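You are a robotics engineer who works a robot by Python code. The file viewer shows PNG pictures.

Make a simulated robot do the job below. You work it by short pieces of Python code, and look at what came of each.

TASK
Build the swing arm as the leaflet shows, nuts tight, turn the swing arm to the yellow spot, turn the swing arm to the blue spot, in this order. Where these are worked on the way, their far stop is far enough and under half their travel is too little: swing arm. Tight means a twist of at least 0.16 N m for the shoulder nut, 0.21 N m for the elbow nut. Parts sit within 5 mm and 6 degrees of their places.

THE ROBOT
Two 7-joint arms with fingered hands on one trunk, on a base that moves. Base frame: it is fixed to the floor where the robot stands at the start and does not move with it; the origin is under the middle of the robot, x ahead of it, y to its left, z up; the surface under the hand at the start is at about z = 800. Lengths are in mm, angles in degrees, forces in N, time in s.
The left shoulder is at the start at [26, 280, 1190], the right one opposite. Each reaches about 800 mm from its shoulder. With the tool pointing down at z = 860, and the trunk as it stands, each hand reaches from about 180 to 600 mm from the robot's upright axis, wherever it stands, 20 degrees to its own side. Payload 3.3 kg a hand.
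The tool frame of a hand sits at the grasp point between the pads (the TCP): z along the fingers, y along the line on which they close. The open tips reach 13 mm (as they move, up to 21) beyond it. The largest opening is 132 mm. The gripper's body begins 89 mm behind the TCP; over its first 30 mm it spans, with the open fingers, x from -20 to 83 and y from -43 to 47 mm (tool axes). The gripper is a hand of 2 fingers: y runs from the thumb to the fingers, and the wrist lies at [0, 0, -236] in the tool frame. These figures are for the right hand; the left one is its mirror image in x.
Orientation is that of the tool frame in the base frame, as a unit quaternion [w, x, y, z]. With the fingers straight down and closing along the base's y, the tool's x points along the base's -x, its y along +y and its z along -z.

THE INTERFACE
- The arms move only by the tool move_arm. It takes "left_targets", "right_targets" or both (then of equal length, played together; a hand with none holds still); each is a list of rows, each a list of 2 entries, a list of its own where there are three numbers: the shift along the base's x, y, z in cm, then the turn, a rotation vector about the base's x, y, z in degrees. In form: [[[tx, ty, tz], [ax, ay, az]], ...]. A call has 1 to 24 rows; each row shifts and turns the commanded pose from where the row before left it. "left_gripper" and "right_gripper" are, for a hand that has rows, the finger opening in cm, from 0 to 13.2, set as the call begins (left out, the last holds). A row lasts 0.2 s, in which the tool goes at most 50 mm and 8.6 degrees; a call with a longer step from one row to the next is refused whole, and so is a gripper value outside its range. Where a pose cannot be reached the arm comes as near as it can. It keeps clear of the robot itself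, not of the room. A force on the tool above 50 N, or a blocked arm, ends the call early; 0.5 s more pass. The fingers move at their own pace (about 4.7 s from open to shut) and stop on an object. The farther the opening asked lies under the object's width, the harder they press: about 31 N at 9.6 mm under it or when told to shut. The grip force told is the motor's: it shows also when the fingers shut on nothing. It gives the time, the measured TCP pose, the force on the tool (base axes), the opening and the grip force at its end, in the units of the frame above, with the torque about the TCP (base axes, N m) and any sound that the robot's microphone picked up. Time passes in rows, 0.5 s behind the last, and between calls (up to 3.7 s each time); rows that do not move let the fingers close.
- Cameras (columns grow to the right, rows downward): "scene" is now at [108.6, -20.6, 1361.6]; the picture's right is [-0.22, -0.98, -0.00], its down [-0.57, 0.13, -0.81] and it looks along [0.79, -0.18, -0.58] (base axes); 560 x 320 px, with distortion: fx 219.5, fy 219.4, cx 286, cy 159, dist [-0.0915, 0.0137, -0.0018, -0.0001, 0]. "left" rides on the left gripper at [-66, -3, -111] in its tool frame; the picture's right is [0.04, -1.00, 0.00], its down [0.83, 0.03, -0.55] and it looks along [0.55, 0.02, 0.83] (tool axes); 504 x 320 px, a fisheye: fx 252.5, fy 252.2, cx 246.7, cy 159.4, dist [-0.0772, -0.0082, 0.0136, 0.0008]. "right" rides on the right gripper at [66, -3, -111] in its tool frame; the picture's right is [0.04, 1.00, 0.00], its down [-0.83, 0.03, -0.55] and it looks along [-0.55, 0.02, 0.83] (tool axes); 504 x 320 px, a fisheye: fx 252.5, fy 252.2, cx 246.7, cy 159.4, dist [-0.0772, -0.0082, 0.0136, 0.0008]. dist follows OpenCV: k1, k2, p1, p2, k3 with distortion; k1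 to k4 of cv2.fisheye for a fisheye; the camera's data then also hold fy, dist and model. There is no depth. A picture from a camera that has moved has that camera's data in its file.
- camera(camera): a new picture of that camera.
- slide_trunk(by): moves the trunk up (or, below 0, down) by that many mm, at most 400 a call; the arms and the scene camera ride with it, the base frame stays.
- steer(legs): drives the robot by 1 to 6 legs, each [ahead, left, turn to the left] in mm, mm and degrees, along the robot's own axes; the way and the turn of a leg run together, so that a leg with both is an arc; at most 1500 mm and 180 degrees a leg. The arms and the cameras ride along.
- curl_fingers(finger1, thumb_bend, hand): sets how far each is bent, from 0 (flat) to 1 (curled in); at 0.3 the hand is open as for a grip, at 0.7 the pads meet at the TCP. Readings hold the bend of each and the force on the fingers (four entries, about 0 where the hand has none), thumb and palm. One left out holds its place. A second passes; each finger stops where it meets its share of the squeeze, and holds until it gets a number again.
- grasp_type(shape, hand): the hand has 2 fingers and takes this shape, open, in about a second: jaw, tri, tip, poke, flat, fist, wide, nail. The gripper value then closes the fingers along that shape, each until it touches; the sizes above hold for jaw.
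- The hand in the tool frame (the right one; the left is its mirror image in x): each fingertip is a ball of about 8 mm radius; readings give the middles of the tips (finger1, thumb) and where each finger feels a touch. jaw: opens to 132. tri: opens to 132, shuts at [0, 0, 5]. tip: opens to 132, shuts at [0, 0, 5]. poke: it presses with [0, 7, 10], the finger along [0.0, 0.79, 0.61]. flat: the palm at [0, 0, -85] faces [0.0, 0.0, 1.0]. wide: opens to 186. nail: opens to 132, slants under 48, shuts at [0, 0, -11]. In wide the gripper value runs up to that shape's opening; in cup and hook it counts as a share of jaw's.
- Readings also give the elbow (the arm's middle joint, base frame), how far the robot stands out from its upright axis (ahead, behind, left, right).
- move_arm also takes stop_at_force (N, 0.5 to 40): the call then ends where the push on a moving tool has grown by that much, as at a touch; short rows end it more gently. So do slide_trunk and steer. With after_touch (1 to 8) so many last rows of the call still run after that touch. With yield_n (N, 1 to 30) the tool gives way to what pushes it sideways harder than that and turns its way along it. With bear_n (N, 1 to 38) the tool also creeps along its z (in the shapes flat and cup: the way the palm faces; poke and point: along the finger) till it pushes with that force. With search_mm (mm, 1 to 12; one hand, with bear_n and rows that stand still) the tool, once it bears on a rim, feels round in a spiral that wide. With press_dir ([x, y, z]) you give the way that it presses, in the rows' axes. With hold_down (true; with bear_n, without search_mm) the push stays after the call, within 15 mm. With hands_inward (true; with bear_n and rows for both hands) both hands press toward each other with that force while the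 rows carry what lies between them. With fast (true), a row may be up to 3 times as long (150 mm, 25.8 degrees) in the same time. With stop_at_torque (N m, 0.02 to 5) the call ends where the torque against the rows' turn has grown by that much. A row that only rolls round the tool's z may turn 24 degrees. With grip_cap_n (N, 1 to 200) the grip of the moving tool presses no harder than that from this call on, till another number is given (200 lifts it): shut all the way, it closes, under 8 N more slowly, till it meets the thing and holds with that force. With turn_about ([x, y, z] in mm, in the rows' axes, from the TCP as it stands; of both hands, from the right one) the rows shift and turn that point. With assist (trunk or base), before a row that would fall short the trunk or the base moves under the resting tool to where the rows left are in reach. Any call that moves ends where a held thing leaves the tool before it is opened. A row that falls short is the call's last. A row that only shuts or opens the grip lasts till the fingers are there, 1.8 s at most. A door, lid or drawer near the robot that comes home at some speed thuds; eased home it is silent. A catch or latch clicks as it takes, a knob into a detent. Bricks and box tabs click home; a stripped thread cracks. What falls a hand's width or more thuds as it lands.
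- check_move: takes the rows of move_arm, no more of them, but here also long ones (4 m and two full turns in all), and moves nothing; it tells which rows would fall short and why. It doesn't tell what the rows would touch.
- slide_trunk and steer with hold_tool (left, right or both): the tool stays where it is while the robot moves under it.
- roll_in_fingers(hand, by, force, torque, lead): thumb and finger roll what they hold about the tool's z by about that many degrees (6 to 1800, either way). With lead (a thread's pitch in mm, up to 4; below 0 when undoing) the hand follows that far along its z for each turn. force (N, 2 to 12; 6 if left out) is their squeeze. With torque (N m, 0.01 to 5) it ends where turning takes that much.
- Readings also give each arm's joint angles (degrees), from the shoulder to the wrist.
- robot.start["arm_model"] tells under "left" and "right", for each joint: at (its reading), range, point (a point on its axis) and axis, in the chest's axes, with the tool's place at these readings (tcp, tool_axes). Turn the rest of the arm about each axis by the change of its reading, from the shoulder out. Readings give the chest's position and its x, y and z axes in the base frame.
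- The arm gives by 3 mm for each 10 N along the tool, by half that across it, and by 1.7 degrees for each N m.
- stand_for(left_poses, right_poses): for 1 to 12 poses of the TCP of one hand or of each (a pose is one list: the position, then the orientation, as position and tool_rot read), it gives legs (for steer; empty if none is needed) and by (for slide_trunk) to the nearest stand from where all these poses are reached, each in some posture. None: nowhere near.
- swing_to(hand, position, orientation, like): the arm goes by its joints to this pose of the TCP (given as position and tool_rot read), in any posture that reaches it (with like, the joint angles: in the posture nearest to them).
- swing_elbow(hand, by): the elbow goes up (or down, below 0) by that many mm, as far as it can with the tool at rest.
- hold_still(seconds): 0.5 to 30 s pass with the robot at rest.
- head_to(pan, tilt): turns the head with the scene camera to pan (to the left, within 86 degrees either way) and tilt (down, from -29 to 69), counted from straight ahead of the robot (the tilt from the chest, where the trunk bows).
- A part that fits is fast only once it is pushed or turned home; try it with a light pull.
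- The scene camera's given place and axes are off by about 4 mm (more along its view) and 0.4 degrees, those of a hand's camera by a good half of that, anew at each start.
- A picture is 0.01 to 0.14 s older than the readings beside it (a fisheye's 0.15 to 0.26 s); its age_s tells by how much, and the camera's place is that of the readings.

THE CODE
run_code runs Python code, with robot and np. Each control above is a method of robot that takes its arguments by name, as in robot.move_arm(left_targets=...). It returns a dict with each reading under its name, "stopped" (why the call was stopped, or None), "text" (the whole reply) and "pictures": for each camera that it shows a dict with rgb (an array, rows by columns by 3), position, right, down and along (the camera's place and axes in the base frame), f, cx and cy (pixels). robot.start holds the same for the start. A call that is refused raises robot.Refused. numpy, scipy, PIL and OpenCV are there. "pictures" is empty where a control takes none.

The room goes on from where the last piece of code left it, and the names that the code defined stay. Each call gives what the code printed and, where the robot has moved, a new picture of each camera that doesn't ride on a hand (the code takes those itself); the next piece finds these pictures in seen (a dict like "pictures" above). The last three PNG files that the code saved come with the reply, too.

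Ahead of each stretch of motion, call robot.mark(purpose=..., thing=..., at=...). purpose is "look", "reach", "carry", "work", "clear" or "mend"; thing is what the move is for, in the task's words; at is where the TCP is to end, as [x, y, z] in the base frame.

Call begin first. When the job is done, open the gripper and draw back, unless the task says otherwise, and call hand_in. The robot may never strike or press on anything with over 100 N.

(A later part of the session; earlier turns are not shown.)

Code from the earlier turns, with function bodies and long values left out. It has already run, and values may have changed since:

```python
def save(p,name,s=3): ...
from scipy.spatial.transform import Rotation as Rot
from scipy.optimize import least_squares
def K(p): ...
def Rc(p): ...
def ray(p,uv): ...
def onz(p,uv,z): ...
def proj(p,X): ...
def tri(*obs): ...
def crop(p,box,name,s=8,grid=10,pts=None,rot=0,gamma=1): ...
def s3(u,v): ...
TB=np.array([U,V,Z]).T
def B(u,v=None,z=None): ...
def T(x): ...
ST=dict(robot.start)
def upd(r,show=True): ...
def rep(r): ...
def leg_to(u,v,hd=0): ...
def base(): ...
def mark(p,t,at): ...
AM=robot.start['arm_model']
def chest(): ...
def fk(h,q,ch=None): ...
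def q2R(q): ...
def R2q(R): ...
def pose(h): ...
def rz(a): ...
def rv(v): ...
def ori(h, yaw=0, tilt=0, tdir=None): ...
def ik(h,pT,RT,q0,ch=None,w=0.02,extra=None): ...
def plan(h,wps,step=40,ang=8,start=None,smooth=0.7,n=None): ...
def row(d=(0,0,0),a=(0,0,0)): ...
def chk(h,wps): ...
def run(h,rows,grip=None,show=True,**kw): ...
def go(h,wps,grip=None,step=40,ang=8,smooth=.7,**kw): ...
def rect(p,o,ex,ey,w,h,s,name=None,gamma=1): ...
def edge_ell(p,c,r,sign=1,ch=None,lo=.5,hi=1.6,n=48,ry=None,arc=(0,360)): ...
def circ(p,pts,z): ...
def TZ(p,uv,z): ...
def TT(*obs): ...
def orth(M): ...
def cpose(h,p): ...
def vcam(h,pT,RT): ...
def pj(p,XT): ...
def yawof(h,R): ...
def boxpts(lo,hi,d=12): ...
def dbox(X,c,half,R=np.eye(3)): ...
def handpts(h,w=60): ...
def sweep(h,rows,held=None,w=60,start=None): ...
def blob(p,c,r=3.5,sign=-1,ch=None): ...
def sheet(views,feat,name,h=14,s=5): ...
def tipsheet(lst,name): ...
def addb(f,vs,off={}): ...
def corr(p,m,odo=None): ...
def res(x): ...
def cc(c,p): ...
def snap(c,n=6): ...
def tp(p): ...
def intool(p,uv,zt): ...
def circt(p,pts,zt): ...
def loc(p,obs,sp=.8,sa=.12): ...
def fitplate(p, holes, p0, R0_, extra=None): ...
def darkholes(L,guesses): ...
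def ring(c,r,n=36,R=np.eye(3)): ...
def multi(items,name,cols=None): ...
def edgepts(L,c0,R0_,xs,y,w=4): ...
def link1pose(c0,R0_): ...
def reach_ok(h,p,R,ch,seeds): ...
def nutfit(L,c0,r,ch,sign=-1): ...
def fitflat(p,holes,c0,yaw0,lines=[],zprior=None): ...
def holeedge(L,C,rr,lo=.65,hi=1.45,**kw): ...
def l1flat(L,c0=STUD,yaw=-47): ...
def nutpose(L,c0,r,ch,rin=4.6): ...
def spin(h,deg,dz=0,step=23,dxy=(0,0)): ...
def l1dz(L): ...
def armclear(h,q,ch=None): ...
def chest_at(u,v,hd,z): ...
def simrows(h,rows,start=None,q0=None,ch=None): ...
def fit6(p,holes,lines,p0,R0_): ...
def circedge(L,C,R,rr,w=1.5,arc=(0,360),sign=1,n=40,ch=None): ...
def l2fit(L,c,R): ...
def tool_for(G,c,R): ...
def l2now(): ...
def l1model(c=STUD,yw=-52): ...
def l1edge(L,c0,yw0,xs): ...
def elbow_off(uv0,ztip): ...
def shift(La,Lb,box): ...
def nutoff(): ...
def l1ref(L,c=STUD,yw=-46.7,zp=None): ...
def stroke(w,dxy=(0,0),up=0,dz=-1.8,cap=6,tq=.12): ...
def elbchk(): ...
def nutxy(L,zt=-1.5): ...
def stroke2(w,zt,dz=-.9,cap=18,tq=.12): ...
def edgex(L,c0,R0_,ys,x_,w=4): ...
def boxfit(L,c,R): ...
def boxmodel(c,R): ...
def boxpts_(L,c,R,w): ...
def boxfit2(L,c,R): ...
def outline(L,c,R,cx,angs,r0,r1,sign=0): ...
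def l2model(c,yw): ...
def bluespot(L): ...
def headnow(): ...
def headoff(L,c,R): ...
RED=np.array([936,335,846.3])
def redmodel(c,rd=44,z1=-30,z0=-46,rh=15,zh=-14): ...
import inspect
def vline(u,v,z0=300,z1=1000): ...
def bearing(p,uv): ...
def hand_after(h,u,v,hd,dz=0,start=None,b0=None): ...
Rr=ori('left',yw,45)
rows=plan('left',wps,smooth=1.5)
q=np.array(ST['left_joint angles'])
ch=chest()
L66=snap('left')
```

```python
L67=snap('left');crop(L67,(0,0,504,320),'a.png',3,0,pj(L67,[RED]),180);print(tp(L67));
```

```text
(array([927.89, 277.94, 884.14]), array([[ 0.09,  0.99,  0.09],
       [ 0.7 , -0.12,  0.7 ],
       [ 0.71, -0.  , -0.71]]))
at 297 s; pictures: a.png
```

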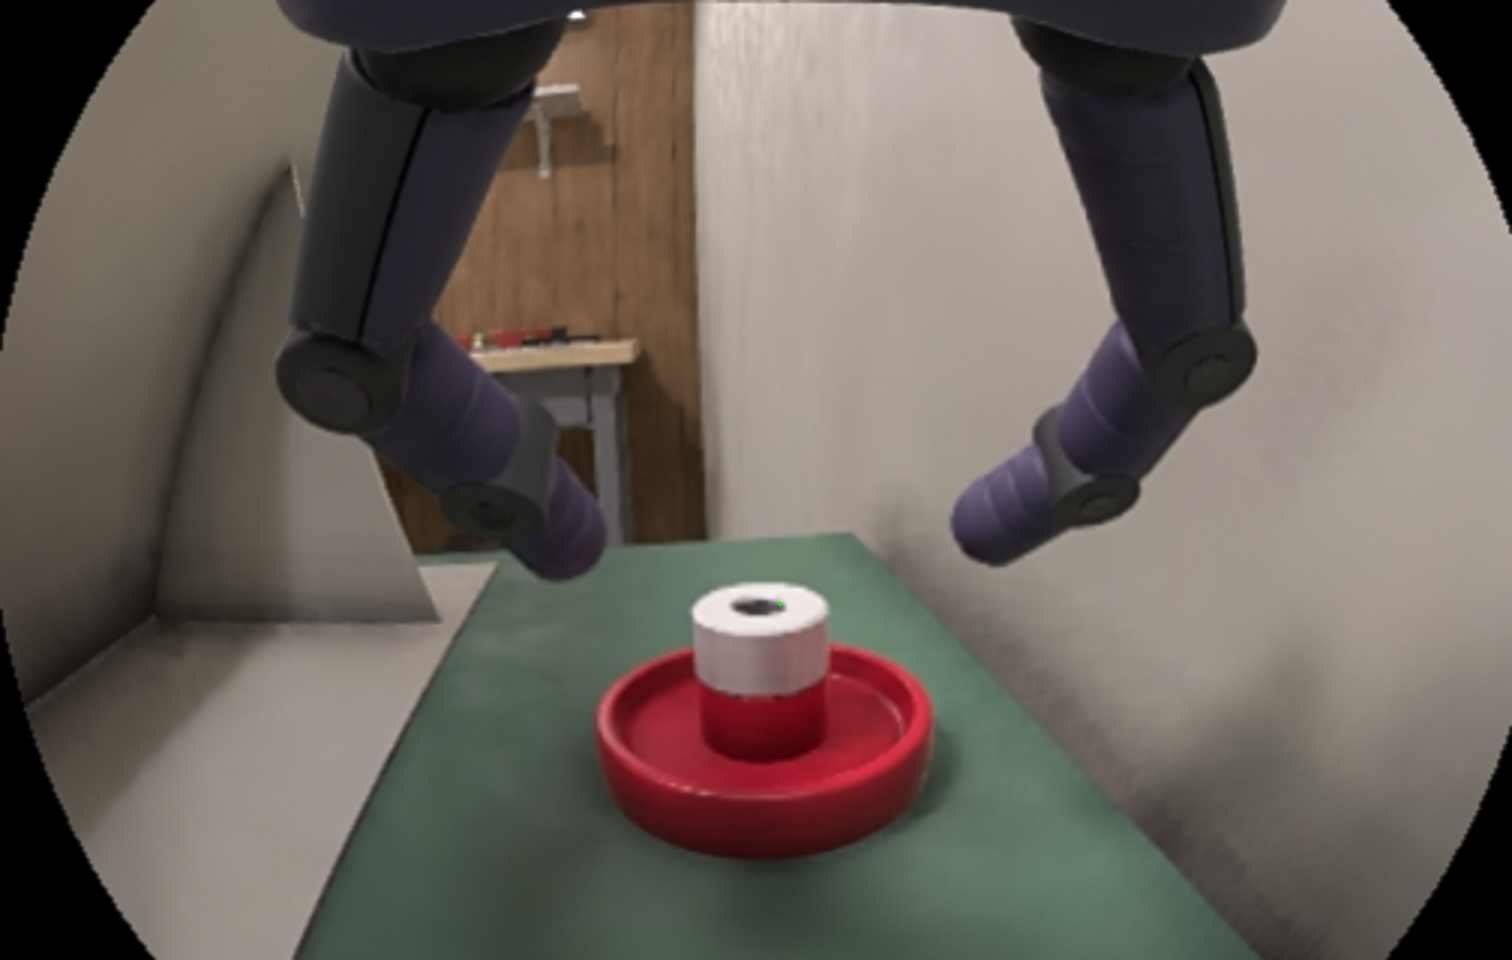

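```python
def U(x,y): return np.array([(1512-x)/3-.5,(960-y)/3-.5])
c0=TZ(L67,U(759,606),846.3);print(c0)
e1=circedge(L67,c0,np.eye(3),16.5,w=5,sign=-1);print('top',circ(L67,e1,846.3))
cb=np.array([c0[0],c0[1],800.3]);e2=circedge(L67,cb,np.eye(3),45,w=7,arc=(205,325),sign=-1,ch=[1,-1,0]);print('bottom',circ(L67,e2,801))
cb[2]=819;e3=np.vstack([circedge(L67,cb,np.eye(3),45,w=9,arc=a_,sign=-1,ch=[1,-1,0],n=14) for a_ in((-5,50),(120,175))]);print('rim',circ(L67,e3,819))
cb[2]=831;e4=circedge(L67,cb,np.eye(3),16.5,w=7,arc=(215,315),sign=1,ch=[1,-2,0]);print('w/r',circ(L67,e4,831))
def f(a):
    c=a[:2];o=[]
    for e,z,r_ in((e1,a[2],a[3]),(e2,801.3,a[4]-.5),(e3,a[5],a[4]),(e4,a[6],a[3])):
        X=np.array([TZ(L67,q,z) for q in e])[:,:2];o+=list(np.hypot(*(X-c).T)-r_)
    return o
s=least_squares(f,[*c0[:2],846,16.5,45,819,831],loss='soft_l1',f_scale=.4);print(s.x)
crop(L67,(180,20,320,140),'a.png',8,10,np.vstack([e1,e2,e3,e4]))
```

```text
[930.46 334.53 846.3 ]
top [930.5  333.47  17.85]
bottom [930.11 330.1   43.62]
rim [930.22 332.    44.43]
w/r [930.11 330.47  17.3 ]
[929.98 329.49 847.87  17.44  43.88 820.3  831.61]
at 297 s; pictures: a.png
```

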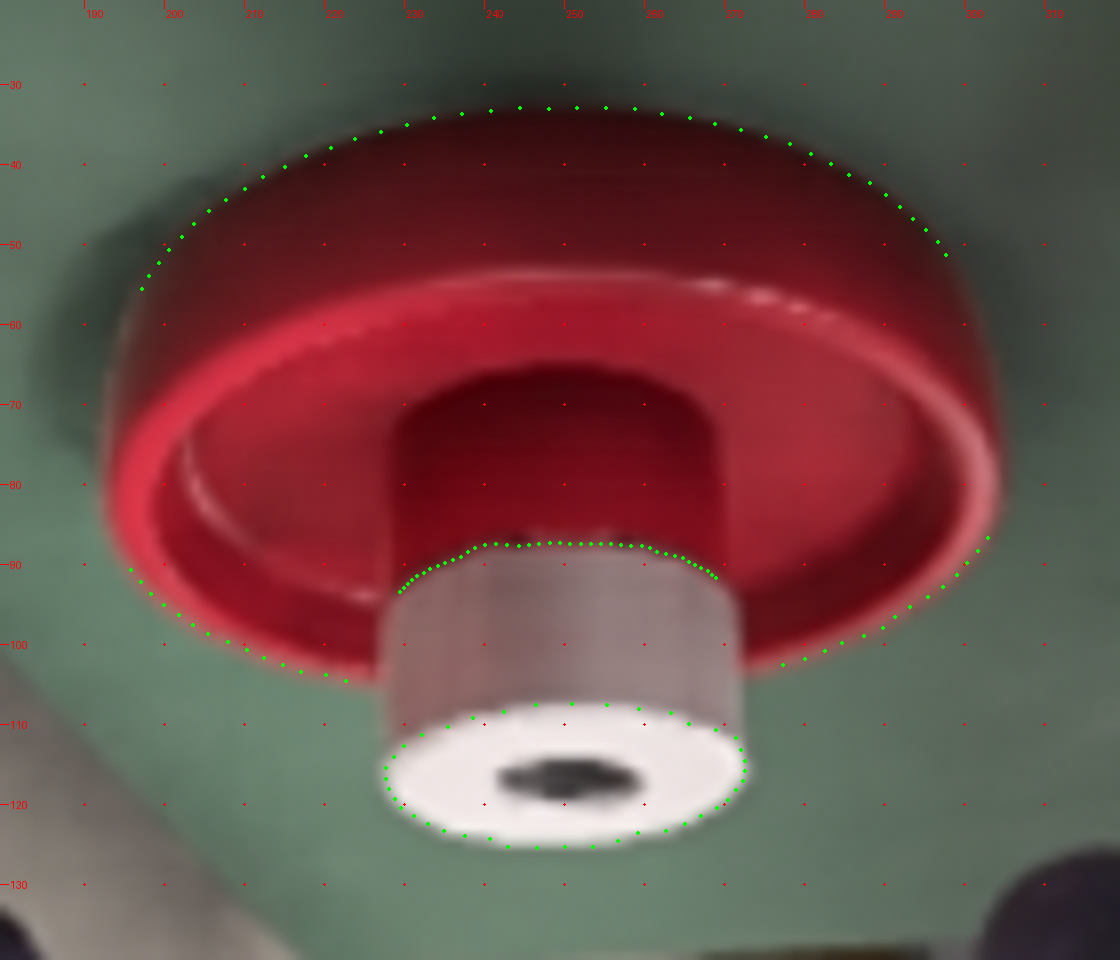

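```python
RED=np.array([930.2,331,847.3]);E67=e1
g=np.array([930.2,331,838.])-Rr@[0,0,5]
mark('reach','red tool',g)
rows=plan('left',[(g,Rr)],step=16,start=tp(L67))+[row()]*2
r=run('left',rows)
L68=snap('left');print(tp(L68)[0]);crop(L68,(140,40,360,200),'a.png',6,10,pj(L68,ring(RED,17.5)))
print(ST['left_fingertips'],armclear('left',np.array(ST['left_joint angles'])))
```

```text
t 298.8 stopped: None
   left_mean force : [0.3, 0.14, 0.08]
   right_mean force : [-0.01, 0.0, -0.05]
   left joints allow a turn about the tool's z of : [310.0, -30.0]
   left T [931.9 328.5 842.8] F [-0.5 -0.6 -0.6] M [-0.02  0.03  0.01] w 61.1 g 0.0 j [  3  91 -88  63 -43   2 140]
   right T [ 137.1 -483.9 1236.1] F [-0.2  0.1  0.2] M [-0.    0.01  0.  ] w 131.9 g 0.0 j [ 157   19 -125   94  -84   60   59]
[933.61 329.99 843.54]
[[-0.2, 38.6, 5.1], [0.8, -38.8, 4.7]] 98.97016225771522
at 299 s; pictures: scene, a.png
```

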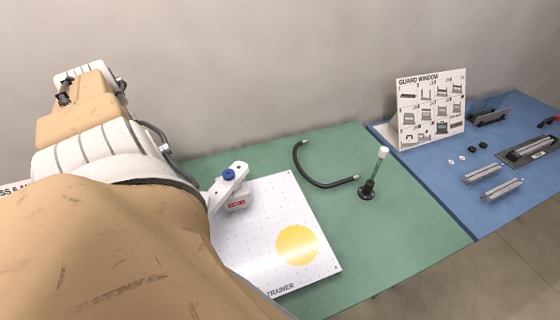

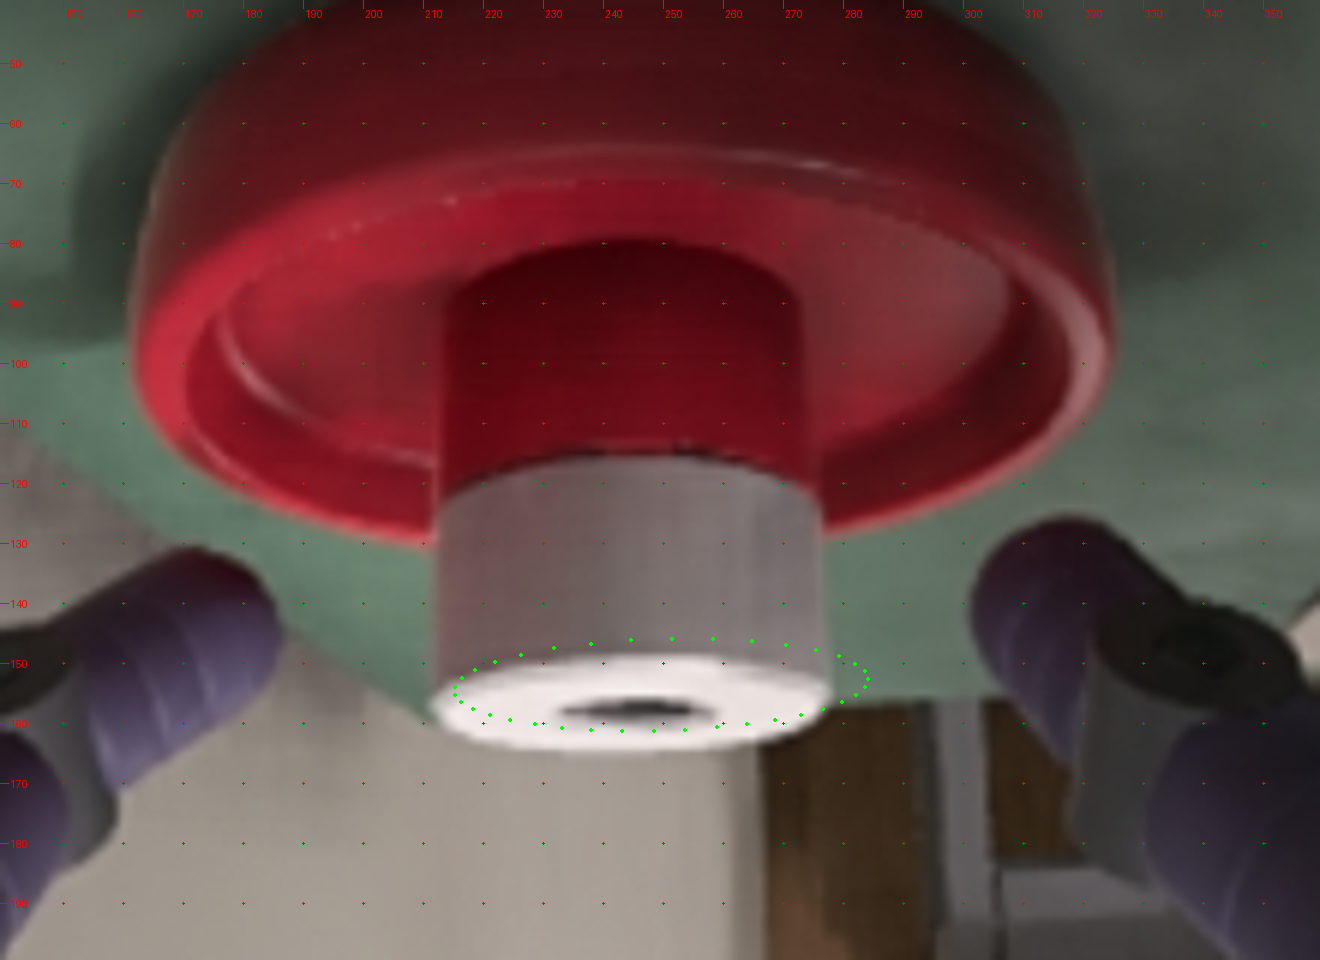

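```python
def rededges(L,c,zb,az,w=5):
    I=rz(az-83);c=np.array([c[0],c[1],0.])
    return [circedge(L,c+[0,0,zb+47.5],I,17,w=w,sign=-1),circedge(L,c+[0,0,zb+1],I,44,w=w+1,arc=(205,325),sign=-1,ch=[1,-1,0]),
      np.vstack([circedge(L,c+[0,0,zb+20],I,44,w=w+3,arc=a_,sign=-1,ch=[1,-1,0],n=14) for a_ in((-15,45),(125,185))])]
def resid(L,E,c,zs,rs):
    o=[]
    for e,z,r_ in zip(E,zs,rs):
        P=pj(L,ring([c[0],c[1],c[2]+z],r_,360));t=np.roll(P,-1,0)-P;t/=np.linalg.norm(t,axis=1)[:,None]
        i=np.linalg.norm(e[:,None]-P[None],axis=2).argmin(1);d=e-P[i];o+=list(d[:,0]*t[i,1]-d[:,1]*t[i,0])
    return o
EA=rededges(L67,(930,330),800.3,83);EB=rededges(L68,(932.5,333),802,83,6)
pa,Ra=tp(L67);pb,Rb=tp(L68);dcmd=g-pa
def f(a):
    zs=(a[6],1,a[7]);rs=(a[8],a[9]-.5,a[9])
    return resid(L67,EA,a[:3],zs,rs)+resid(L68,EB,a[3:6],zs,rs)+list(((a[:3]-pa)-(a[3:6]-pb)-dcmd)*1.)
s=least_squares(f,[930,330,800.3,932.5,333,802,47.5,20,17.3,44],loss='soft_l1',f_scale=.4,diff_step=1e-5);print(s.x)
print('hub axis at ball height in tool',Rb.T@(s.x[3:6]+[0,0,38]-pb), 'world offs',s.x[3:6]+[0,0,38]-pb-Rb@[0,0,5])
crop(L68,(140,10,360,180),'a.png',6,10,np.vstack(EB))
```

```text
[929.94 329.33 800.42 932.85 330.9  801.39  47.49  19.85  17.3   43.85]
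hub axis at ball height in tool [-2.36 -0.87  3.51] world offs [-1.18 -2.61 -0.62]
at 299 s; pictures: a.png
```

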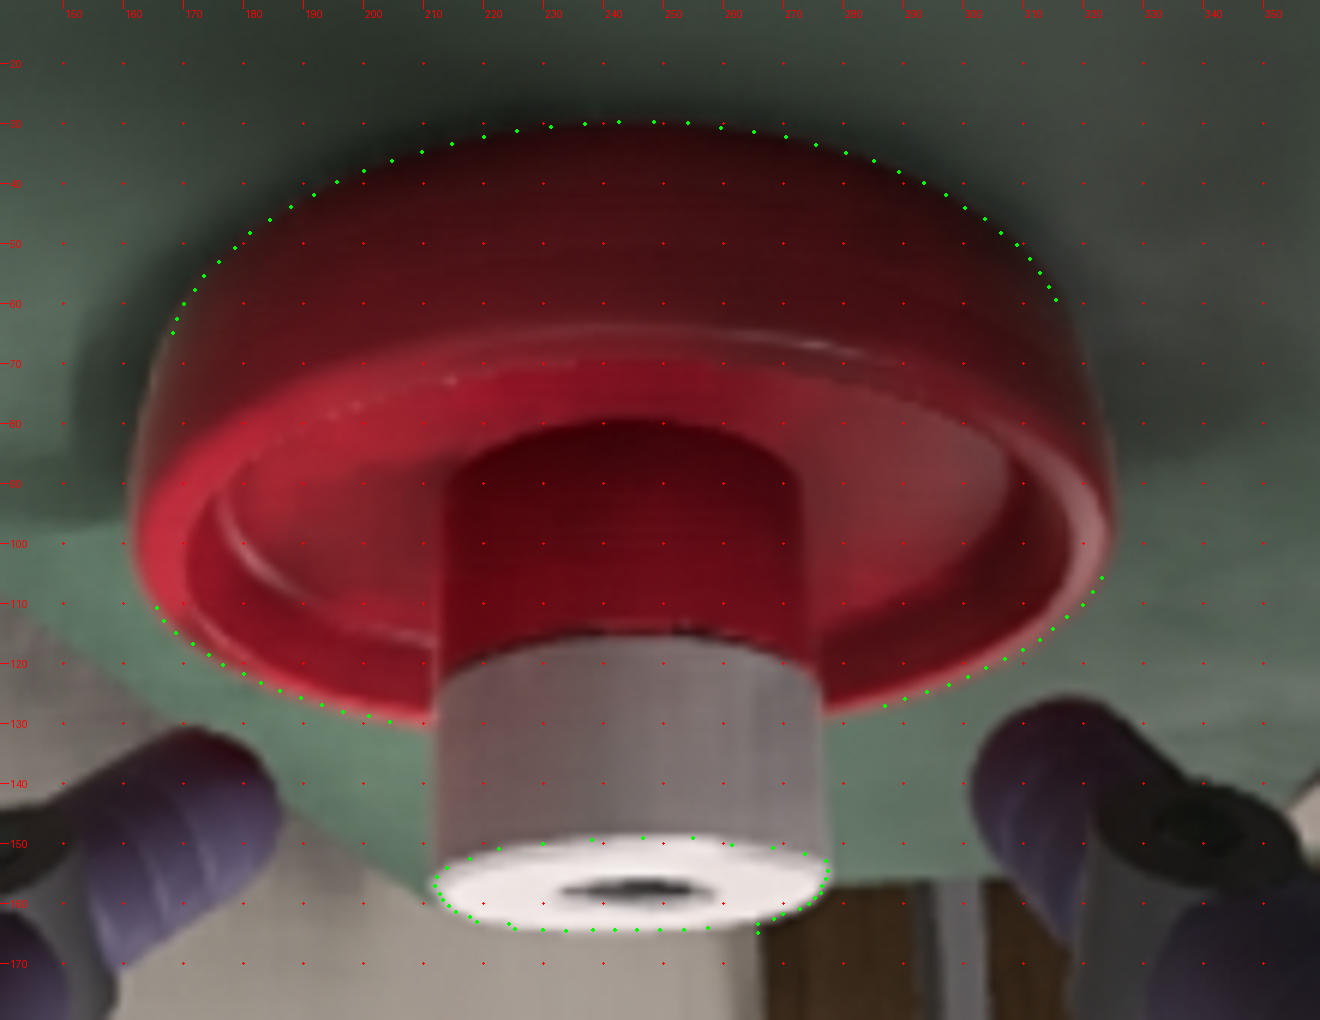

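```python
REDZ=(47.5,1,19.85);REDR=(17.3,43.35,43.85)
r=run('left',[row((-.8,-1.7,-.6))]+[row()]*8,grip=0)
print(ST['left_fingertips'],r.get('left_touch'))
L69=snap('left');crop(L69,(140,10,360,180),'a.png',5,10)
```

```text
t 301.0 stopped: None
   left_mean force : [0.0, 0.0, 0.12]
   left_touch : [[-0.3, 18.2, 4.1], [-0.2, -14.9, 4.1]]
   right_mean force : [-0.25, 0.17, 0.04]
   left joints allow a turn about the tool's z of : [310.0, -30.0]
   left T [930.9 327.7 841.5] F [-0.  -0.7 -0.5] M [-0.01  0.02  0.  ] w 29.5 g 30.6 j [  3  92 -88  63 -43   2 141]
   right T [ 137.2 -482.9 1235.7] F [ 0.1 -0.8  0.5] M [-0.02  0.01  0.01] w 131.9 g 0.1 j [ 157   19 -125   95  -84   60   59]
[[0.5, 22.4, 4.8], [-0.9, -20.4, 2.4]] [[-0.3, 18.2, 4.1], [-0.2, -14.9, 4.1]]
at 301 s; pictures: scene, a.png
```

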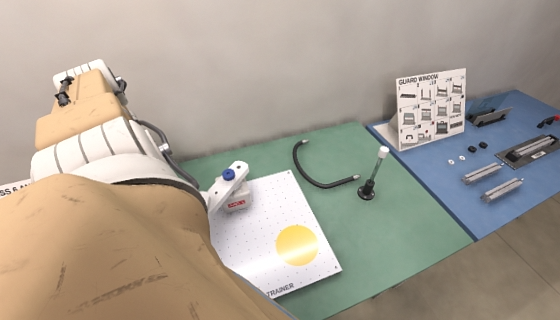

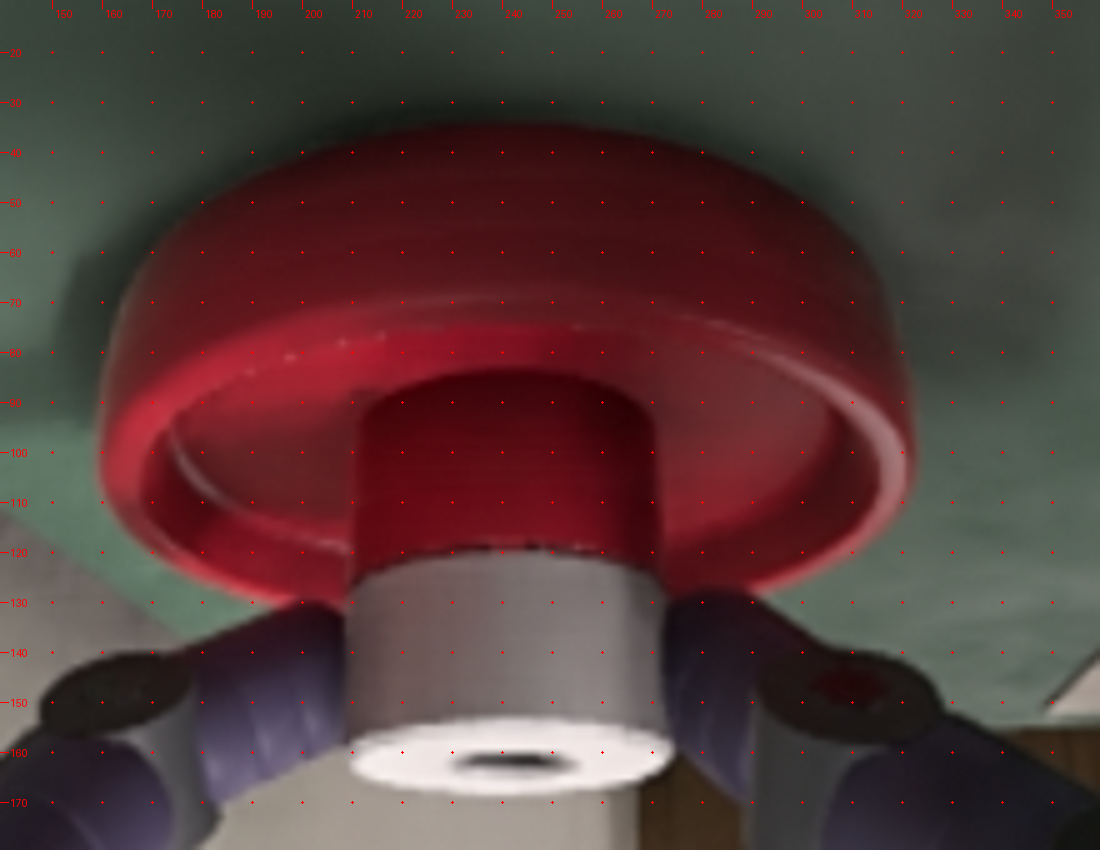

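```python
EC=rededges(L69,tp(L69)[0]+tp(L69)[1]@[0,0,5],tp(L69)[0][2]-41,83,5);pc,Rc=tp(L69)
s=least_squares(lambda a:resid(L69,EC,a,REDZ,REDR),[931,331,800.5],loss='soft_l1',f_scale=.4,diff_step=1e-5)
GR=(Rc.T@(s.x-pc),Rc.T);print(s.x,GR[0],s.x-pc,np.std(s.fun))
heldR=(np.vstack([ring(s.x,44),ring(s.x+[0,0,20],44),ring(s.x+[0,0,47.5],17)])-pc)@Rc
p0,R0_=pose('left');bA=(*base()[0],base()[1]);bB=(232,-65,10);cz=1350
for H,yh in(((860,260,1150),0),((880,240,1150),-10),((860,280,1150),20),((880,200,1130),-25)):
    Rh=rz(yh-83)@R0_;s1=(p0+[0,0,110],R0_)
    rows=plan('left',[(p0+[-20,-30,250],rz((yh-83)*.25)@R0_),(H,Rh)],start=s1);print(H,yh);sweep('left',rows,heldR,34,s1)
    q=simrows('left',rows,s1,None,chest_at(*bA,cz))
    for t in np.linspace(0,1,9)[1:]:
        b=np.array(bA)*(1-t)+np.array(bB)*t;q,e,ea=ik('left',np.array(H,float),Rh,q,chest_at(*b,cz));print(round(e,1),q.round().astype(int).tolist(),end=';')
    print()
    Rp=rz(-40-83)@R0_;gp=np.array([561.5,12.8,811.3])-Rp@GR[0];pp=gp+rz(-40)@[-95,0,25]
    rows=plan('left',[((600,200,1120),Rp),(pp+[0,20,80],Rp),(pp,Rp),(gp+[0,0,6],Rp)],start=(np.array(H,float),Rh));sweep('left',rows,heldR,34,(np.array(H,float),Rh))
    q=simrows('left',rows,(np.array(H,float),Rh),q,chest_at(*bB,cz))
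```

```text
Traceback (most recent call last):
  File "code138", line 2, in <lambda>
    s=least_squares(lambda a:resid(L69,EC,a,REDZ,REDR),[931,331,800.5],loss='soft_l1',f_scale=.4,diff_step=1e-5)
                             ~~~~~^^^^^^^^^^^^^^^^^^^^
  File "code136", line 8, in resid
    P=pj(L,ring([c[0],c[1],c[2]+z],r_,360));t=np.roll(P,-1,0)-P;t/=np.linalg.norm(t,axis=1)[:,None]
  File "code14", line 9, in pj
    def pj(p,XT): return proj(p,np.atleast_2d(np.array(XT,float))@TB.T)
                         ~~~~^^^^^^^^^^^^^^^^^^^^^^^^^^^^^^^^^^^^^^^^^^
  File "code2", line 21, in proj
    X=np.atleast_2d(np.array(X,float)); c=np.linalg.solve(Rc(p),(X-p['position']).T).T
                                                          ~~^^^
TypeError: 'numpy.ndarray' object is not callable
at 301 s; pictures: none, as the robot has not moved
```

```python
import linecache
src=linecache.getlines('code2');ln=[l for l in src if l.startswith('def Rc')];print(ln);exec(ln[0])
FUNCS={k:v for k,v in globals().items() if inspect.isfunction(v)};print(sorted(FUNCS))
p69,R69=tp(L69)
s=least_squares(lambda a:resid(L69,EC,a,REDZ,REDR),[931,331,800.5],loss='soft_l1',f_scale=.4,diff_step=1e-5)
GR=(R69.T@(s.x-p69),R69.T);print(s.x,GR[0],s.x-p69,np.std(s.fun))
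heldR=(np.vstack([ring(s.x,44),ring(s.x+[0,0,20],44),ring(s.x+[0,0,47.5],17)])-p69)@R69
p0,R0_=pose('left');bA=(*base()[0],base()[1]);bB=(232,-65,10);cz=1350
for HH,yh in(((860,260,1150),0),((880,240,1150),-10),((860,280,1150),20),((880,200,1130),-25)):
    HH=np.array(HH,float);Rh=rz(yh-83)@R0_;s1=(p0+[0,0,110],R0_)
    rows=plan('left',[(p0+[-20,-30,250],rz((yh-83)*.25)@R0_),(HH,Rh)],start=s1);print(HH,yh);sweep('left',rows,heldR,34,s1)
    q=simrows('left',rows,s1,None,chest_at(*bA,cz))
    for t in np.linspace(0,1,9)[1:]:
        b_=np.array(bA)*(1-t)+np.array(bB)*t;q,e,ea=ik('left',HH,Rh,q,chest_at(*b_,cz));print(round(e,1),q.round().astype(int).tolist(),end=';')
    print()
    Rp=rz(-40-83)@R0_;gp=np.array([561.5,12.8,811.3])-Rp@GR[0];pp=gp+rz(-40)@[-95,0,25]
    rows=plan('left',[((600,200,1120),Rp),(pp+[0,20,80],Rp),(pp,Rp),(gp+[0,0,6],Rp)],start=(HH,Rh));sweep('left',rows,heldR,34,(HH,Rh))
    q=simrows('left',rows,(HH,Rh),q,chest_at(*bB,cz))
```

```text
["def Rc(p): return np.array([p['right'],p['down'],p['along']]).T\n"]
['B', 'K', 'R2q', 'Rc', 'T', 'TT', 'TZ', 'U', 'addb', 'armclear', 'base', 'bearing', 'blob', 'bluespot', 'boxfit', 'boxfit2', 'boxmodel', 'boxpts', 'boxpts_', 'cc', 'chest', 'chest_at', 'chk', 'circ', 'circedge', 'circt', 'corr', 'cpose', 'crop', 'darkholes', 'dbox', 'edge_ell', 'edgepts', 'edgex', 'elbchk', 'elbow_off', 'f', 'fit6', 'fitflat', 'fitplate', 'fk', 'gaussian_filter1d', 'go', 'hand_after', 'handpts', 'headnow', 'headoff', 'holeedge', 'ik', 'intool', 'l1dz', 'l1edge', 'l1flat', 'l1model', 'l1ref', 'l2fit', 'l2model', 'l2now', 'least_squares', 'leg_to', 'link1pose', 'loc', 'map_coordinates', 'mark', 'multi', 'nutfit', 'nutoff', 'nutpose', 'nutxy', 'onz', 'ori', 'orth', 'outline', 'pj', 'plan', 'pose', 'proj', 'q2R', 'ray', 'reach_ok',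 'rect', 'rededges', 'redmodel', 'rep', 'res', 'resid', 'ring', 'row', 'run', 'rv', 'rz', 's3', 'save', 'sheet', 'shift', 'simrows', 'snap', 'spin', 'stroke', 'stroke2', 'sweep', 'tipsheet', 'tool_for', 'tp', 'tri', 'upd', 'vcam', 'vline', 'yawof']
[932.54 329.36 801.38] [-27.39   0.52  29.79] [  0.83   1.52 -40.43] 0.7872119184485863
[ 860.  260. 1150.] 0
12 rows {('hand', 'leaflet'): (48, 5), ('hand', 'gusset'): (72, 0), ('hand', 'wall'): (36, 0), ('held', 'wall'): (49, 0), ('held', 'leaflet'): (59, 10), ('held', 'gusset'): (116, 1)}
q end [  26.  146. -146.  119.   47.   -5.   35.] max err 3.1 arm clear 131
0.0 [16, 143, -125, 126, 42, -12, 35];0.0 [4, 142, -98, 129, 33, -19, 42];0.0 [-10, 143, -70, 128, 23, -23, 53];0.0 [-22, 146, -44, 123, 11, -23, 64];0.0 [-31, 146, -18, 114, -4, -19, 69];0.0 [-44, 146, 9, 102, -17, -14, 67];0.0 [-64, 146, 45, 86, -34, -12, 53];57.2 [-65, 146, 47, 89, -21, -9, 44];
17 rows {('hand', 'leaflet'): (55, 2), ('held', 'leaflet'): (28, 2), ('held', 'head'): (36, 11), ('hand', 'head'): (21, 16), ('held', 'link2'): (28, 12), ('hand', 'link2'): (15, 16), ('held', 'link1'): (72, 16), ('hand', 'link1'): (78, 16), ('hand', 'estud'): (110, 16), ('held', 'estud'): (111, 16)}
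q end [-65. 146.  22. 131.   3. -16.  13.] max err 211.7 arm clear 238
[ 880.  240. 1150.] -10
13 rows {('hand', 'leaflet'): (48, 5), ('hand', 'gusset'): (71, 0), ('hand', 'wall'): (36, 0), ('held', 'wall'): (49, 0), ('held', 'leaflet'): (73, 10), ('held', 'gusset'): (116, 1)}
q end [  30.  146. -145.  113.   47.    3.   30.] max err 0.0 arm clear 130
0.0 [18, 142, -122, 120, 41, -4, 31];0.0 [8, 140, -96, 124, 32, -11, 36];0.0 [-5, 139, -69, 122, 21, -15, 44];0.0 [-21, 142, -43, 117, 15, -15, 54];0.0 [-34, 146, -20, 108, 7, -12, 60];0.0 [-47, 146, 8, 96, -7, -7, 57];5.9 [-65, 146, 42, 81, -25, -3, 42];74.4 [-65, 146, 45, 87, -16, -4, 37];
18 rows {('hand', 'leaflet'): (55, 2), ('held', 'leaflet'): (25, 3), ('held', 'head'): (36, 12), ('hand', 'head'): (21, 17), ('hand', 'link2'): (15, 17), ('held', 'link2'): (29, 13), ('held', 'link1'): (72, 17), ('hand', 'link1'): (78, 17), ('hand', 'estud'): (110, 17), ('held', 'estud'): (111, 17)}
q end [-65. 146.  22. 131.   3. -16.  13.] max err 211.7 arm clear 236
[ 860.  280. 1150.] 20
10 rows {('hand', 'leaflet'): (53, 5), ('hand', 'gusset'): (75, 0), ('hand', 'wall'): (35, 0), ('held', 'wall'): (49, 0), ('held', 'leaflet'): (59, 8), ('held', 'gusset'): (116, 1)}
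q end [  20.  146. -138.  125.   35.  -21.   53.] max err 0.0 arm clear 133
0.0 [7, 144, -112, 131, 26, -27, 61];0.0 [-8, 145, -84, 133, 15, -31, 74];0.0 [-14, 146, -54, 130, -6, -31, 88];0.0 [-25, 146, -27, 123, -21, -26, 96];0.0 [-37, 146, -1, 113, -33, -21, 96];0.0 [-52, 146, 27, 98, -46, -19, 87];15.4 [-65, 146, 50, 88, -47, -20, 70];64.7 [-65, 146, 50, 90, -30, -17, 59];
18 rows {('hand', 'leaflet'): (56, 2), ('held', 'leaflet'): (26, 3), ('hand', 'head'): (21, 17), ('held', 'head'): (36, 12), ('held', 'link2'): (28, 13), ('hand', 'link2'): (15, 17), ('held', 'link1'): (72, 17), ('hand', 'link1'): (78, 17), ('hand', 'estud'): (110, 17), ('held', 'estud'): (111, 17)}
q end [-65. 146.  22. 131.   3. -16.  13.] max err 211.7 arm clear 243
[ 880.  200. 1130.] -25
14 rows {('hand', 'leaflet'): (41, 5), ('hand', 'gusset'): (70, 0), ('hand', 'wall'): (36, 0), ('held', 'wall'): (49, 0), ('held', 'leaflet'): (63, 13), ('held', 'gusset'): (116, 1)}
q end [  34.  142. -146.  109.   51.   11.   19.] max err 0.0 arm clear 127
0.0 [22, 138, -123, 117, 44, 4, 20];0.0 [13, 135, -97, 120, 33, -2, 23];0.0 [2, 131, -68, 119, 20, -6, 28];0.0 [-17, 130, -37, 113, 12, -7, 35];0.0 [-38, 139, -15, 104, 12, -5, 43];0.0 [-52, 146, 7, 91, 5, 0, 45];20.9 [-65, 146, 36, 82, -11, 3, 33];94.5 [-65, 146, 43, 89, -10, 0, 28];
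18 rows {('hand', 'leaflet'): (43, 2), ('held', 'leaflet'): (16, 3), ('held', 'head'): (36, 12), ('hand', 'head'): (21, 17), ('hand', 'link2'): (15, 17), ('held', 'link2'): (29, 13), ('held', 'link1'): (72, 17), ('hand', 'link1'): (78, 17), ('hand', 'estud'): (110, 17), ('held', 'estud'): (111, 17)}
q end [-65. 146.  22. 131.   3. -16.  13.] max err 211.7 arm clear 230
at 301 s; pictures: none, as the robot has not moved
```

```python
Rp=rz(-35-83)@R0_;gp=np.array([561.5,12.8,811.3])-Rp@GR[0]
mark('carry','red tool',gp)
r=upd(robot.slide_trunk(by=228));print(ST['chest position'])
RG=R0_.copy()
p0,R0_=pose('left')
def RY(y): return rz(y-83)@RG
wps=[((915,150,1085),RY(55)),((870,-60,1085),RY(10)),((740,-250,1085),RY(-50)),((560,-335,1085),RY(-100))]
rows=plan('left',wps,step=45,ang=8.3,smooth=1.5);sweep('left',rows,heldR,34);q=simrows('left',rows)
print(robot.check_move(left_targets=rows[:24])['text'])
L70=snap('left');crop(L70,(140,10,360,180),'a.png',5,10)
```

```text
t 304.2 stopped: None
   left_touch : [[-0.1, 18.1, 3.9], [-0.4, -15.4, 3.1]]
   left T [ 930.4  326.6 1069. ] F [ 0.1  0.9 -1.6] M [ 0.    0.   -0.01] w 29.5 g 31.0 j [-11  92 -74  64 -43   2 141]
   right T [ 137.2 -483.8 1463.5] F [ 0.  -0.1 -1.4] M [-0.01 -0.03  0.01] w 131.9 g 0.1 j [ 156   18 -126   94  -84   60   58]
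[212.5, -146.2, 1467.1]
23 rows {('hand', 'leaflet'): (63, 2), ('hand', 'wall'): (35, 0), ('held', 'leaflet'): (81, 5), ('held', 'wall'): (48, 0), ('held', 'gusset'): (102, 2), ('held', 'link1'): (105, 10), ('held', 'rod'): (115, 22)}
q end [  84.   12. -146.  136.  -83.  -90.  119.] max err 16.5 arm clear 166
left hand would fall short: row 8, 9, 10, 11, 12, 13, 14, 15, 16, 17, 18, 19, 20 (row 8: joint 3, 5 at its end (1 is at the shoulder); short by 19.0 mm and 4.0 degrees; another posture of the arm reaches the last pose; with assist the robot looks for a place from which the rows are in reach)
left fingertips at the last pose, as now bent (base frame): [[439.0, -457.0, 1082.0], [477.0, -473.0, 1083.0]]
at 304 s; pictures: scene, a.png
```

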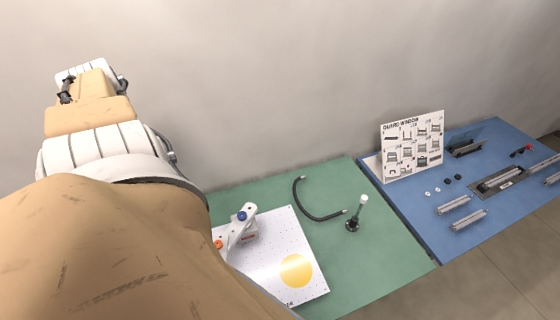

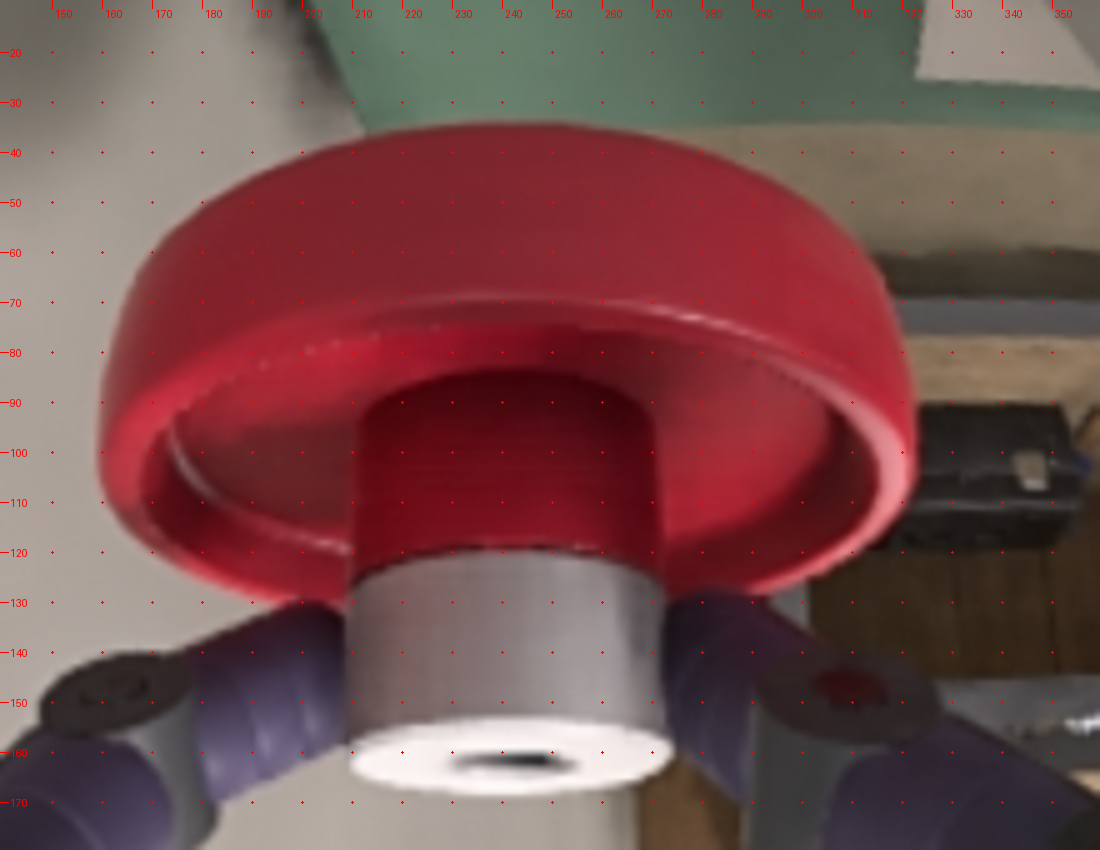

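```python
rng=np.random.default_rng(0)
def allik(h,p,R,ch,n=60):
    m=np.array(AM[h]['range']);out=[]
    for _ in range(n):
        q,e,ea=ik(h,np.array(p,float),R,rng.uniform(m[:,0]+5,m[:,1]-5),ch,w=.003)
        if e<.5 and ea<.3 and all(abs(q-o).max()>22 for o in out): out.append(q)
    out.sort(key=lambda q:(q[1]>90,q[0]))
    for q in out: print('  ',q.round().astype(int),'elbow',T(fk(h,q,ch)[2][3]).round(),'margin',int(np.minimum(q-m[:,0],m[:,1]-q).min()))
    return out
print('place');o=allik('left',gp,Rp,chest_at(*bB,1350))
def trace(h,rows,start=None,q0=None,ch=None,every=2):
    p,R=start or pose(h);q=np.array(ST[h+'_joint angles'] if q0 is None else q0,float)
    for i,rw in enumerate(rows):
        p=p+T(np.array(rw[0])*10);R=rv(T(rw[1]))@R;q,e,ea=ik(h,p,R,q,ch,w=.02)
        if i%every==0 or i==len(rows)-1: print(i,p.round(),q.round().astype(int),round(e,1),T(fk(h,q,ch)[2][3]).round())
    return q
trace('left',rows)
print(np.round(AM['left']['axis'],2),np.round(AM['left']['point']))
print(robot.check_move(left_targets=rows[:3]))
```

```text
place
   [ -19  -22   -2   97  -21  -48 -126] elbow [ 166.   97. 1086.] margin 1
   [ -4  12 -41  98  -9 -42 -81] elbow [ 201.  256. 1061.] margin 34
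   [ 14  24 -70  98   1 -41 -57] elbow [ 270.  321. 1086.] margin 46
   [ 35  26 -99  98   9 -42 -35] elbow [ 343.  343. 1127.] margin 46
   [  54   19 -127   97   16  -45  -13] elbow [ 412.  326. 1176.] margin 20
0 [ 927.  283. 1073.] [ -9  96 -70  78 -47 -10 142] 0.0 [ 791.   81. 1471.]
2 [ 918.  196. 1080.] [ -5  99 -61  97 -59 -27 144] 0.0 [ 792.   76. 1485.]
4 [ 906.  114. 1084.] [  0  94 -52 109 -75 -42 146] 0.0 [ 793.   74. 1465.]
6 [ 890.   37. 1085.] [-65 109   3 120 -70 -46 156] 2.1 [ 804.   -8. 1481.]
8 [ 871.  -35. 1085.] [-65 115   3 127 -64 -53 147] 8.4 [ 802.  -37. 1494.]
10 [ 843.  -96. 1085.] [-65 111   6 131 -54 -66 123] 10.8 [ 804.  -19. 1486.]
12 [ 809. -150. 1085.] [-31  65  -3 134 -48 -84  55] 0.0 [ 745.  118. 1343.]
14 [ 772. -201. 1085.] [ 19  69 -55 135 -83 -83  93] 0.2 [ 779.   27. 1352.]
16 [ 730. -245. 1085.] [  83   44 -142  135  -83  -84  131] 0.0 [ 765. -147. 1419.]
18 [ 677. -279. 1085.] [  84   33 -146  136  -83  -88  129] 3.3 [ 734. -193. 1415.]
20 [ 619. -307. 1085.] [  83   23 -146  137  -83  -90  124] 8.4 [ 698. -228. 1411.]
22 [ 560. -335. 1085.] [  84   12 -146  136  -83  -90  119] 16.5 [ 650. -261. 1413.]
[[ 0.   -1.    0.  ]
 [-0.98  0.    0.2 ]
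 [-0.2   0.11 -0.97]
 [ 0.87  0.48 -0.13]
 [-0.12 -0.04 -0.99]
 [-0.23  0.97 -0.01]
 [-0.03  0.    1.  ]] [[ 17. 215.   1.]
 [ 17. 281.   1.]
 [ 34. 271.  86.]
 [ 89. 224. 278.]
 [187.  51. 301.]
 [255.  67. 292.]
 [257.  67. 237.]]
{'stopped': None, 'text': 'every row is in reach\nleft fingertips at the last pose, as now bent (base frame): [[957.0, -48.0, 1077.0], [925.0, -21.0, 1078.0]]', 'every row is in reach': '', 'left fingertips at the last pose, as now bent (base frame)': [[957.0, -48.0, 1077.0], [925.0, -21.0, 1078.0]], 'pictures': {}}
at 304 s; pictures: scene
```

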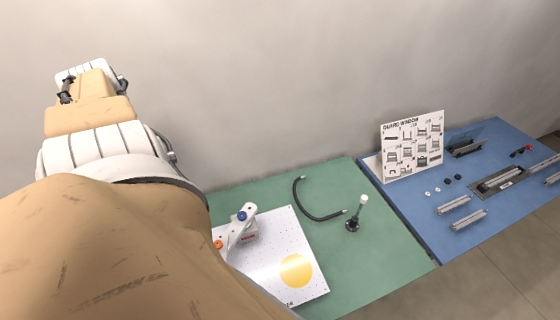

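```python
def wr(wu,wv,y,z=1085): return (np.array([wu,wv,z])+rz(y)@[167,0,0],RY(y))
var={'a':[wr(860,100,45),wr(800,-20,15),wr(790,-170,-30),wr(680,-220,-75),wr(580,-200,-100)],
     'b':[wr(800,150,20,1120),wr(790,30,-20,1100),wr(740,-130,-70),wr(590,-170,-100)],
     'c':[wr(910,0,70),wr(850,-150,45),wr(740,-220,-10),wr(590,-190,-100)],
     'd':[wr(900,50,65),wr(830,-80,35),wr(740,-160,-30),wr(590,-190,-100)],
     'e':[wr(900,50,65,1050),wr(810,-50,25,1040),wr(740,-130,-30,1060),wr(590,-170,-100)],
     'f':[wr(810,110,25,1080),wr(770,0,-30,1060),wr(700,-110,-70,1070),wr(590,-170,-100)]}
for k,w_ in var.items():
    rows=plan('left',w_,step=48,ang=8.4,smooth=1.2);print(k,len(rows),[x[0].round().tolist() for x in w_])
    rr_=plan('left',w_,smooth=1.2,n=24,step=48,ang=8.4)
    print('   ',robot.check_move(left_targets=rr_)['text'].split('\n')[0][:200])
```

```text
a 24 [[978.0, 218.0, 1085.0], [961.0, 23.0, 1085.0], [935.0, -254.0, 1085.0], [723.0, -381.0, 1085.0], [551.0, -364.0, 1085.0]]
    every row is in reach
b 24 [[957.0, 207.0, 1120.0], [947.0, -27.0, 1100.0], [797.0, -287.0, 1085.0], [561.0, -334.0, 1085.0]]
    every row is in reach
c 25 [[967.0, 157.0, 1085.0], [968.0, -32.0, 1085.0], [904.0, -249.0, 1085.0], [561.0, -354.0, 1085.0]]
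    every row is in reach
d 23 [[971.0, 201.0, 1085.0], [967.0, 16.0, 1085.0], [885.0, -244.0, 1085.0], [561.0, -354.0, 1085.0]]
    every row is in reach
e 23 [[971.0, 201.0, 1050.0], [961.0, 21.0, 1040.0], [885.0, -214.0, 1060.0], [561.0, -334.0, 1085.0]]
    every row is in reach
f 23 [[961.0, 181.0, 1080.0], [915.0, -83.0, 1060.0], [757.0, -267.0, 1070.0], [561.0, -334.0, 1085.0]]
    every row is in reach
at 304 s; pictures: scene
```

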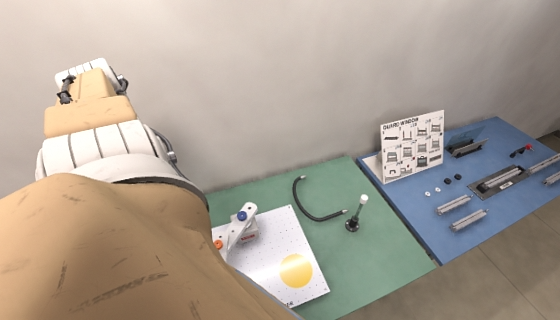

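```python
def toA(p,R,b_):
    b0,h0=base();Q=rz(h0-b_[2]);return (np.array([*b0,0])+Q@(np.array(p,float)-[b_[0],b_[1],0]),Q@R)
def chk2(h,wps):
    p,R=pose(h);rows=[]
    for p1,R1_ in wps:
        rows.append(row(np.array(p1)-p,Rot.from_matrix(R1_@R.T).as_rotvec(degrees=True)));p,R=np.array(p1,float),R1_
    return robot.check_move(**{h+'_targets':rows})['text'].split('\n')[0][:220]
pp=gp+rz(-35)@[-100,0,22]
for HH,yh in(((800,10,1100),-35),((830,0,1100),-35),((850,20,1100),-20),((800,-30,1090),-50),((820,50,1130),-35)):
    w_=[((945,190,1080),RY(35)),((905,80,1090),RY(-5)),(HH,RY(yh))]
    w2=[toA(HH,RY(yh),np.array(bA)*(1-t)+np.array(bB)*t) for t in np.linspace(0,1,9)[1:]]
    w3=[toA(p,Rp,bB) for p in((500,70,1085),pp+[0,0,110],gp+[0,0,110])]
    print(HH,yh,chk2('left',w_+w2+w3));sweep('left',plan('left',w_,smooth=1.5),heldR,34)
```

```text
(800, 10, 1100) -35 left hand would fall short: row 3 (row 3: joint 3, 5 at its end (1 is at the shoulder); short by 49.0 mm and 12.0 degrees; another posture of the arm reaches the last pose; with assist the robot looks for a place from wh
15 rows {('hand', 'leaflet'): (27, 9), ('hand', 'wall'): (29, 0), ('held', 'leaflet'): (50, 13), ('held', 'wall'): (34, 4), ('held', 'gusset'): (117, 5), ('hand', 'head'): (119, 14), ('held', 'link2'): (112, 14)}
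(830, 0, 1100) -35 every row is in reach
15 rows {('hand', 'leaflet'): (27, 10), ('hand', 'wall'): (29, 0), ('held', 'leaflet'): (68, 12), ('held', 'wall'): (34, 4), ('held', 'gusset'): (117, 5)}
(850, 20, 1100) -20 every row is in reach
14 rows {('hand', 'leaflet'): (27, 10), ('hand', 'wall'): (29, 0), ('held', 'leaflet'): (69, 12), ('held', 'wall'): (34, 4), ('held', 'gusset'): (118, 4)}
(800, -30, 1090) -50 every row is in reach
17 rows {('hand', 'leaflet'): (26, 10), ('hand', 'wall'): (29, 0), ('held', 'leaflet'): (67, 13), ('held', 'wall'): (34, 4), ('held', 'gusset'): (117, 5), ('held', 'link2'): (102, 16), ('held', 'link1'): (111, 16), ('hand', 'head'): (116, 16), ('held', 'estud'): (112, 16)}
(820, 50, 1130) -35 left hand would fall short: row 3 (row 3: joint 3, 5 at its end (1 is at the shoulder); short by 24.0 mm and 7.0 degrees; another posture of the arm reaches the last pose; with assist the robot looks for a place from whi
15 rows {('hand', 'leaflet'): (29, 9), ('hand', 'wall'): (29, 0), ('held', 'leaflet'): (37, 14), ('held', 'wall'): (34, 4), ('held', 'gusset'): (117, 5)}
at 304 s; pictures: scene
```

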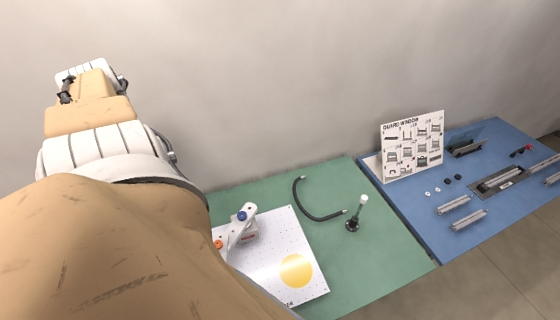

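```python
w_=[((942,190,1095),RY(35)),((910,80,1112),RY(-3)),((845,-5,1112),RY(-30))]
rows=plan('left',w_,smooth=1.5);sweep('left',rows,heldR,34)
t_=robot.check_move(left_targets=rows)['text'];print(t_)
if t_.startswith('every'):
    r=run('left',rows);print(T(ST['left_elbow']))
    p0,R0_=pose('left')
    w2=[toA(p0,R0_,np.array(bA)*(1-t)+np.array(bB)*t) for t in np.linspace(0,1,9)[1:]]
    print(chk2('left',w2+w3))
```

```text
15 rows {('hand', 'leaflet'): (47, 8), ('hand', 'wall'): (29, 0), ('held', 'leaflet'): (78, 12), ('held', 'wall'): (36, 4)}
every row is in reach
left fingertips at the last pose, as now bent (base frame): [[805.0, -231.0, 1109.0], [833.0, -200.0, 1110.0]]
t 307.6 stopped: None
   left_touch : [[-0.5, 18.2, 4.8], [0.9, -14.9, 4.0]]
   left joints allow a turn about the tool's z of : [160.0, -170.0]
   left T [ 846.1   -3.9 1114.9] F [ 0.7 -0.2 -1.6] M [-0.    0.01  0.  ] w 29.4 g 30.5 j [-25  99 -93 130  84 -35  -5]
   right T [ 137.7 -483.4 1463.4] F [ 0.7 -0.7 -0.7] M [ 0.01  0.   -0.02] w 131.9 g 0.0 j [ 156   18 -126   93  -84   60   58]
[ 786.61   82.45 1488.5 ]
every row is in reach
at 308 s; pictures: scene
```

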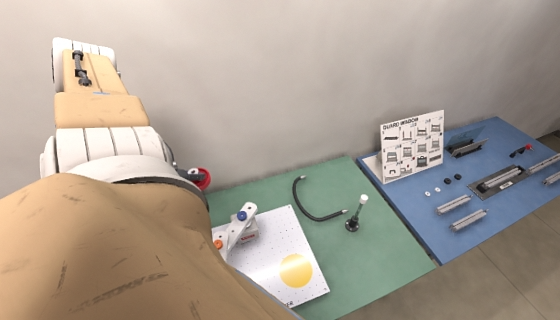

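```python
r=upd(robot.steer(legs=[leg_to(*bB)],hold_tool='left'));print(base(),T(ST['left_elbow']),pose('left')[1]@RY(-30).T)
```

```text
t 309.8 stopped: None
   left_touch : [[-0.7, 18.0, 4.0], [0.0, -15.3, 4.1]]
   cut short : leg 1
   left T [ 845.7   -5.  1115.4] F [ 0.  -0.9 -1.4] M [0.02 0.04 0.  ] w 29.4 g 31.3 j [-16 104 -70 131  49 -43   2]
   right T [ 222.2 -490.8 1462.8] F [ 0.  -0.1  0. ] M [0.   0.   0.02] w 131.9 g 0.1 j [ 156   18 -126   94  -84   60   58]
(array([240.3, -83.1]), np.float64(-58.2)) [ 744.3   179.61 1509.1 ] [[ 1.  0. -0.]
 [-0.  1.  0.]
 [ 0. -0.  1.]]
at 310 s; pictures: scene
```

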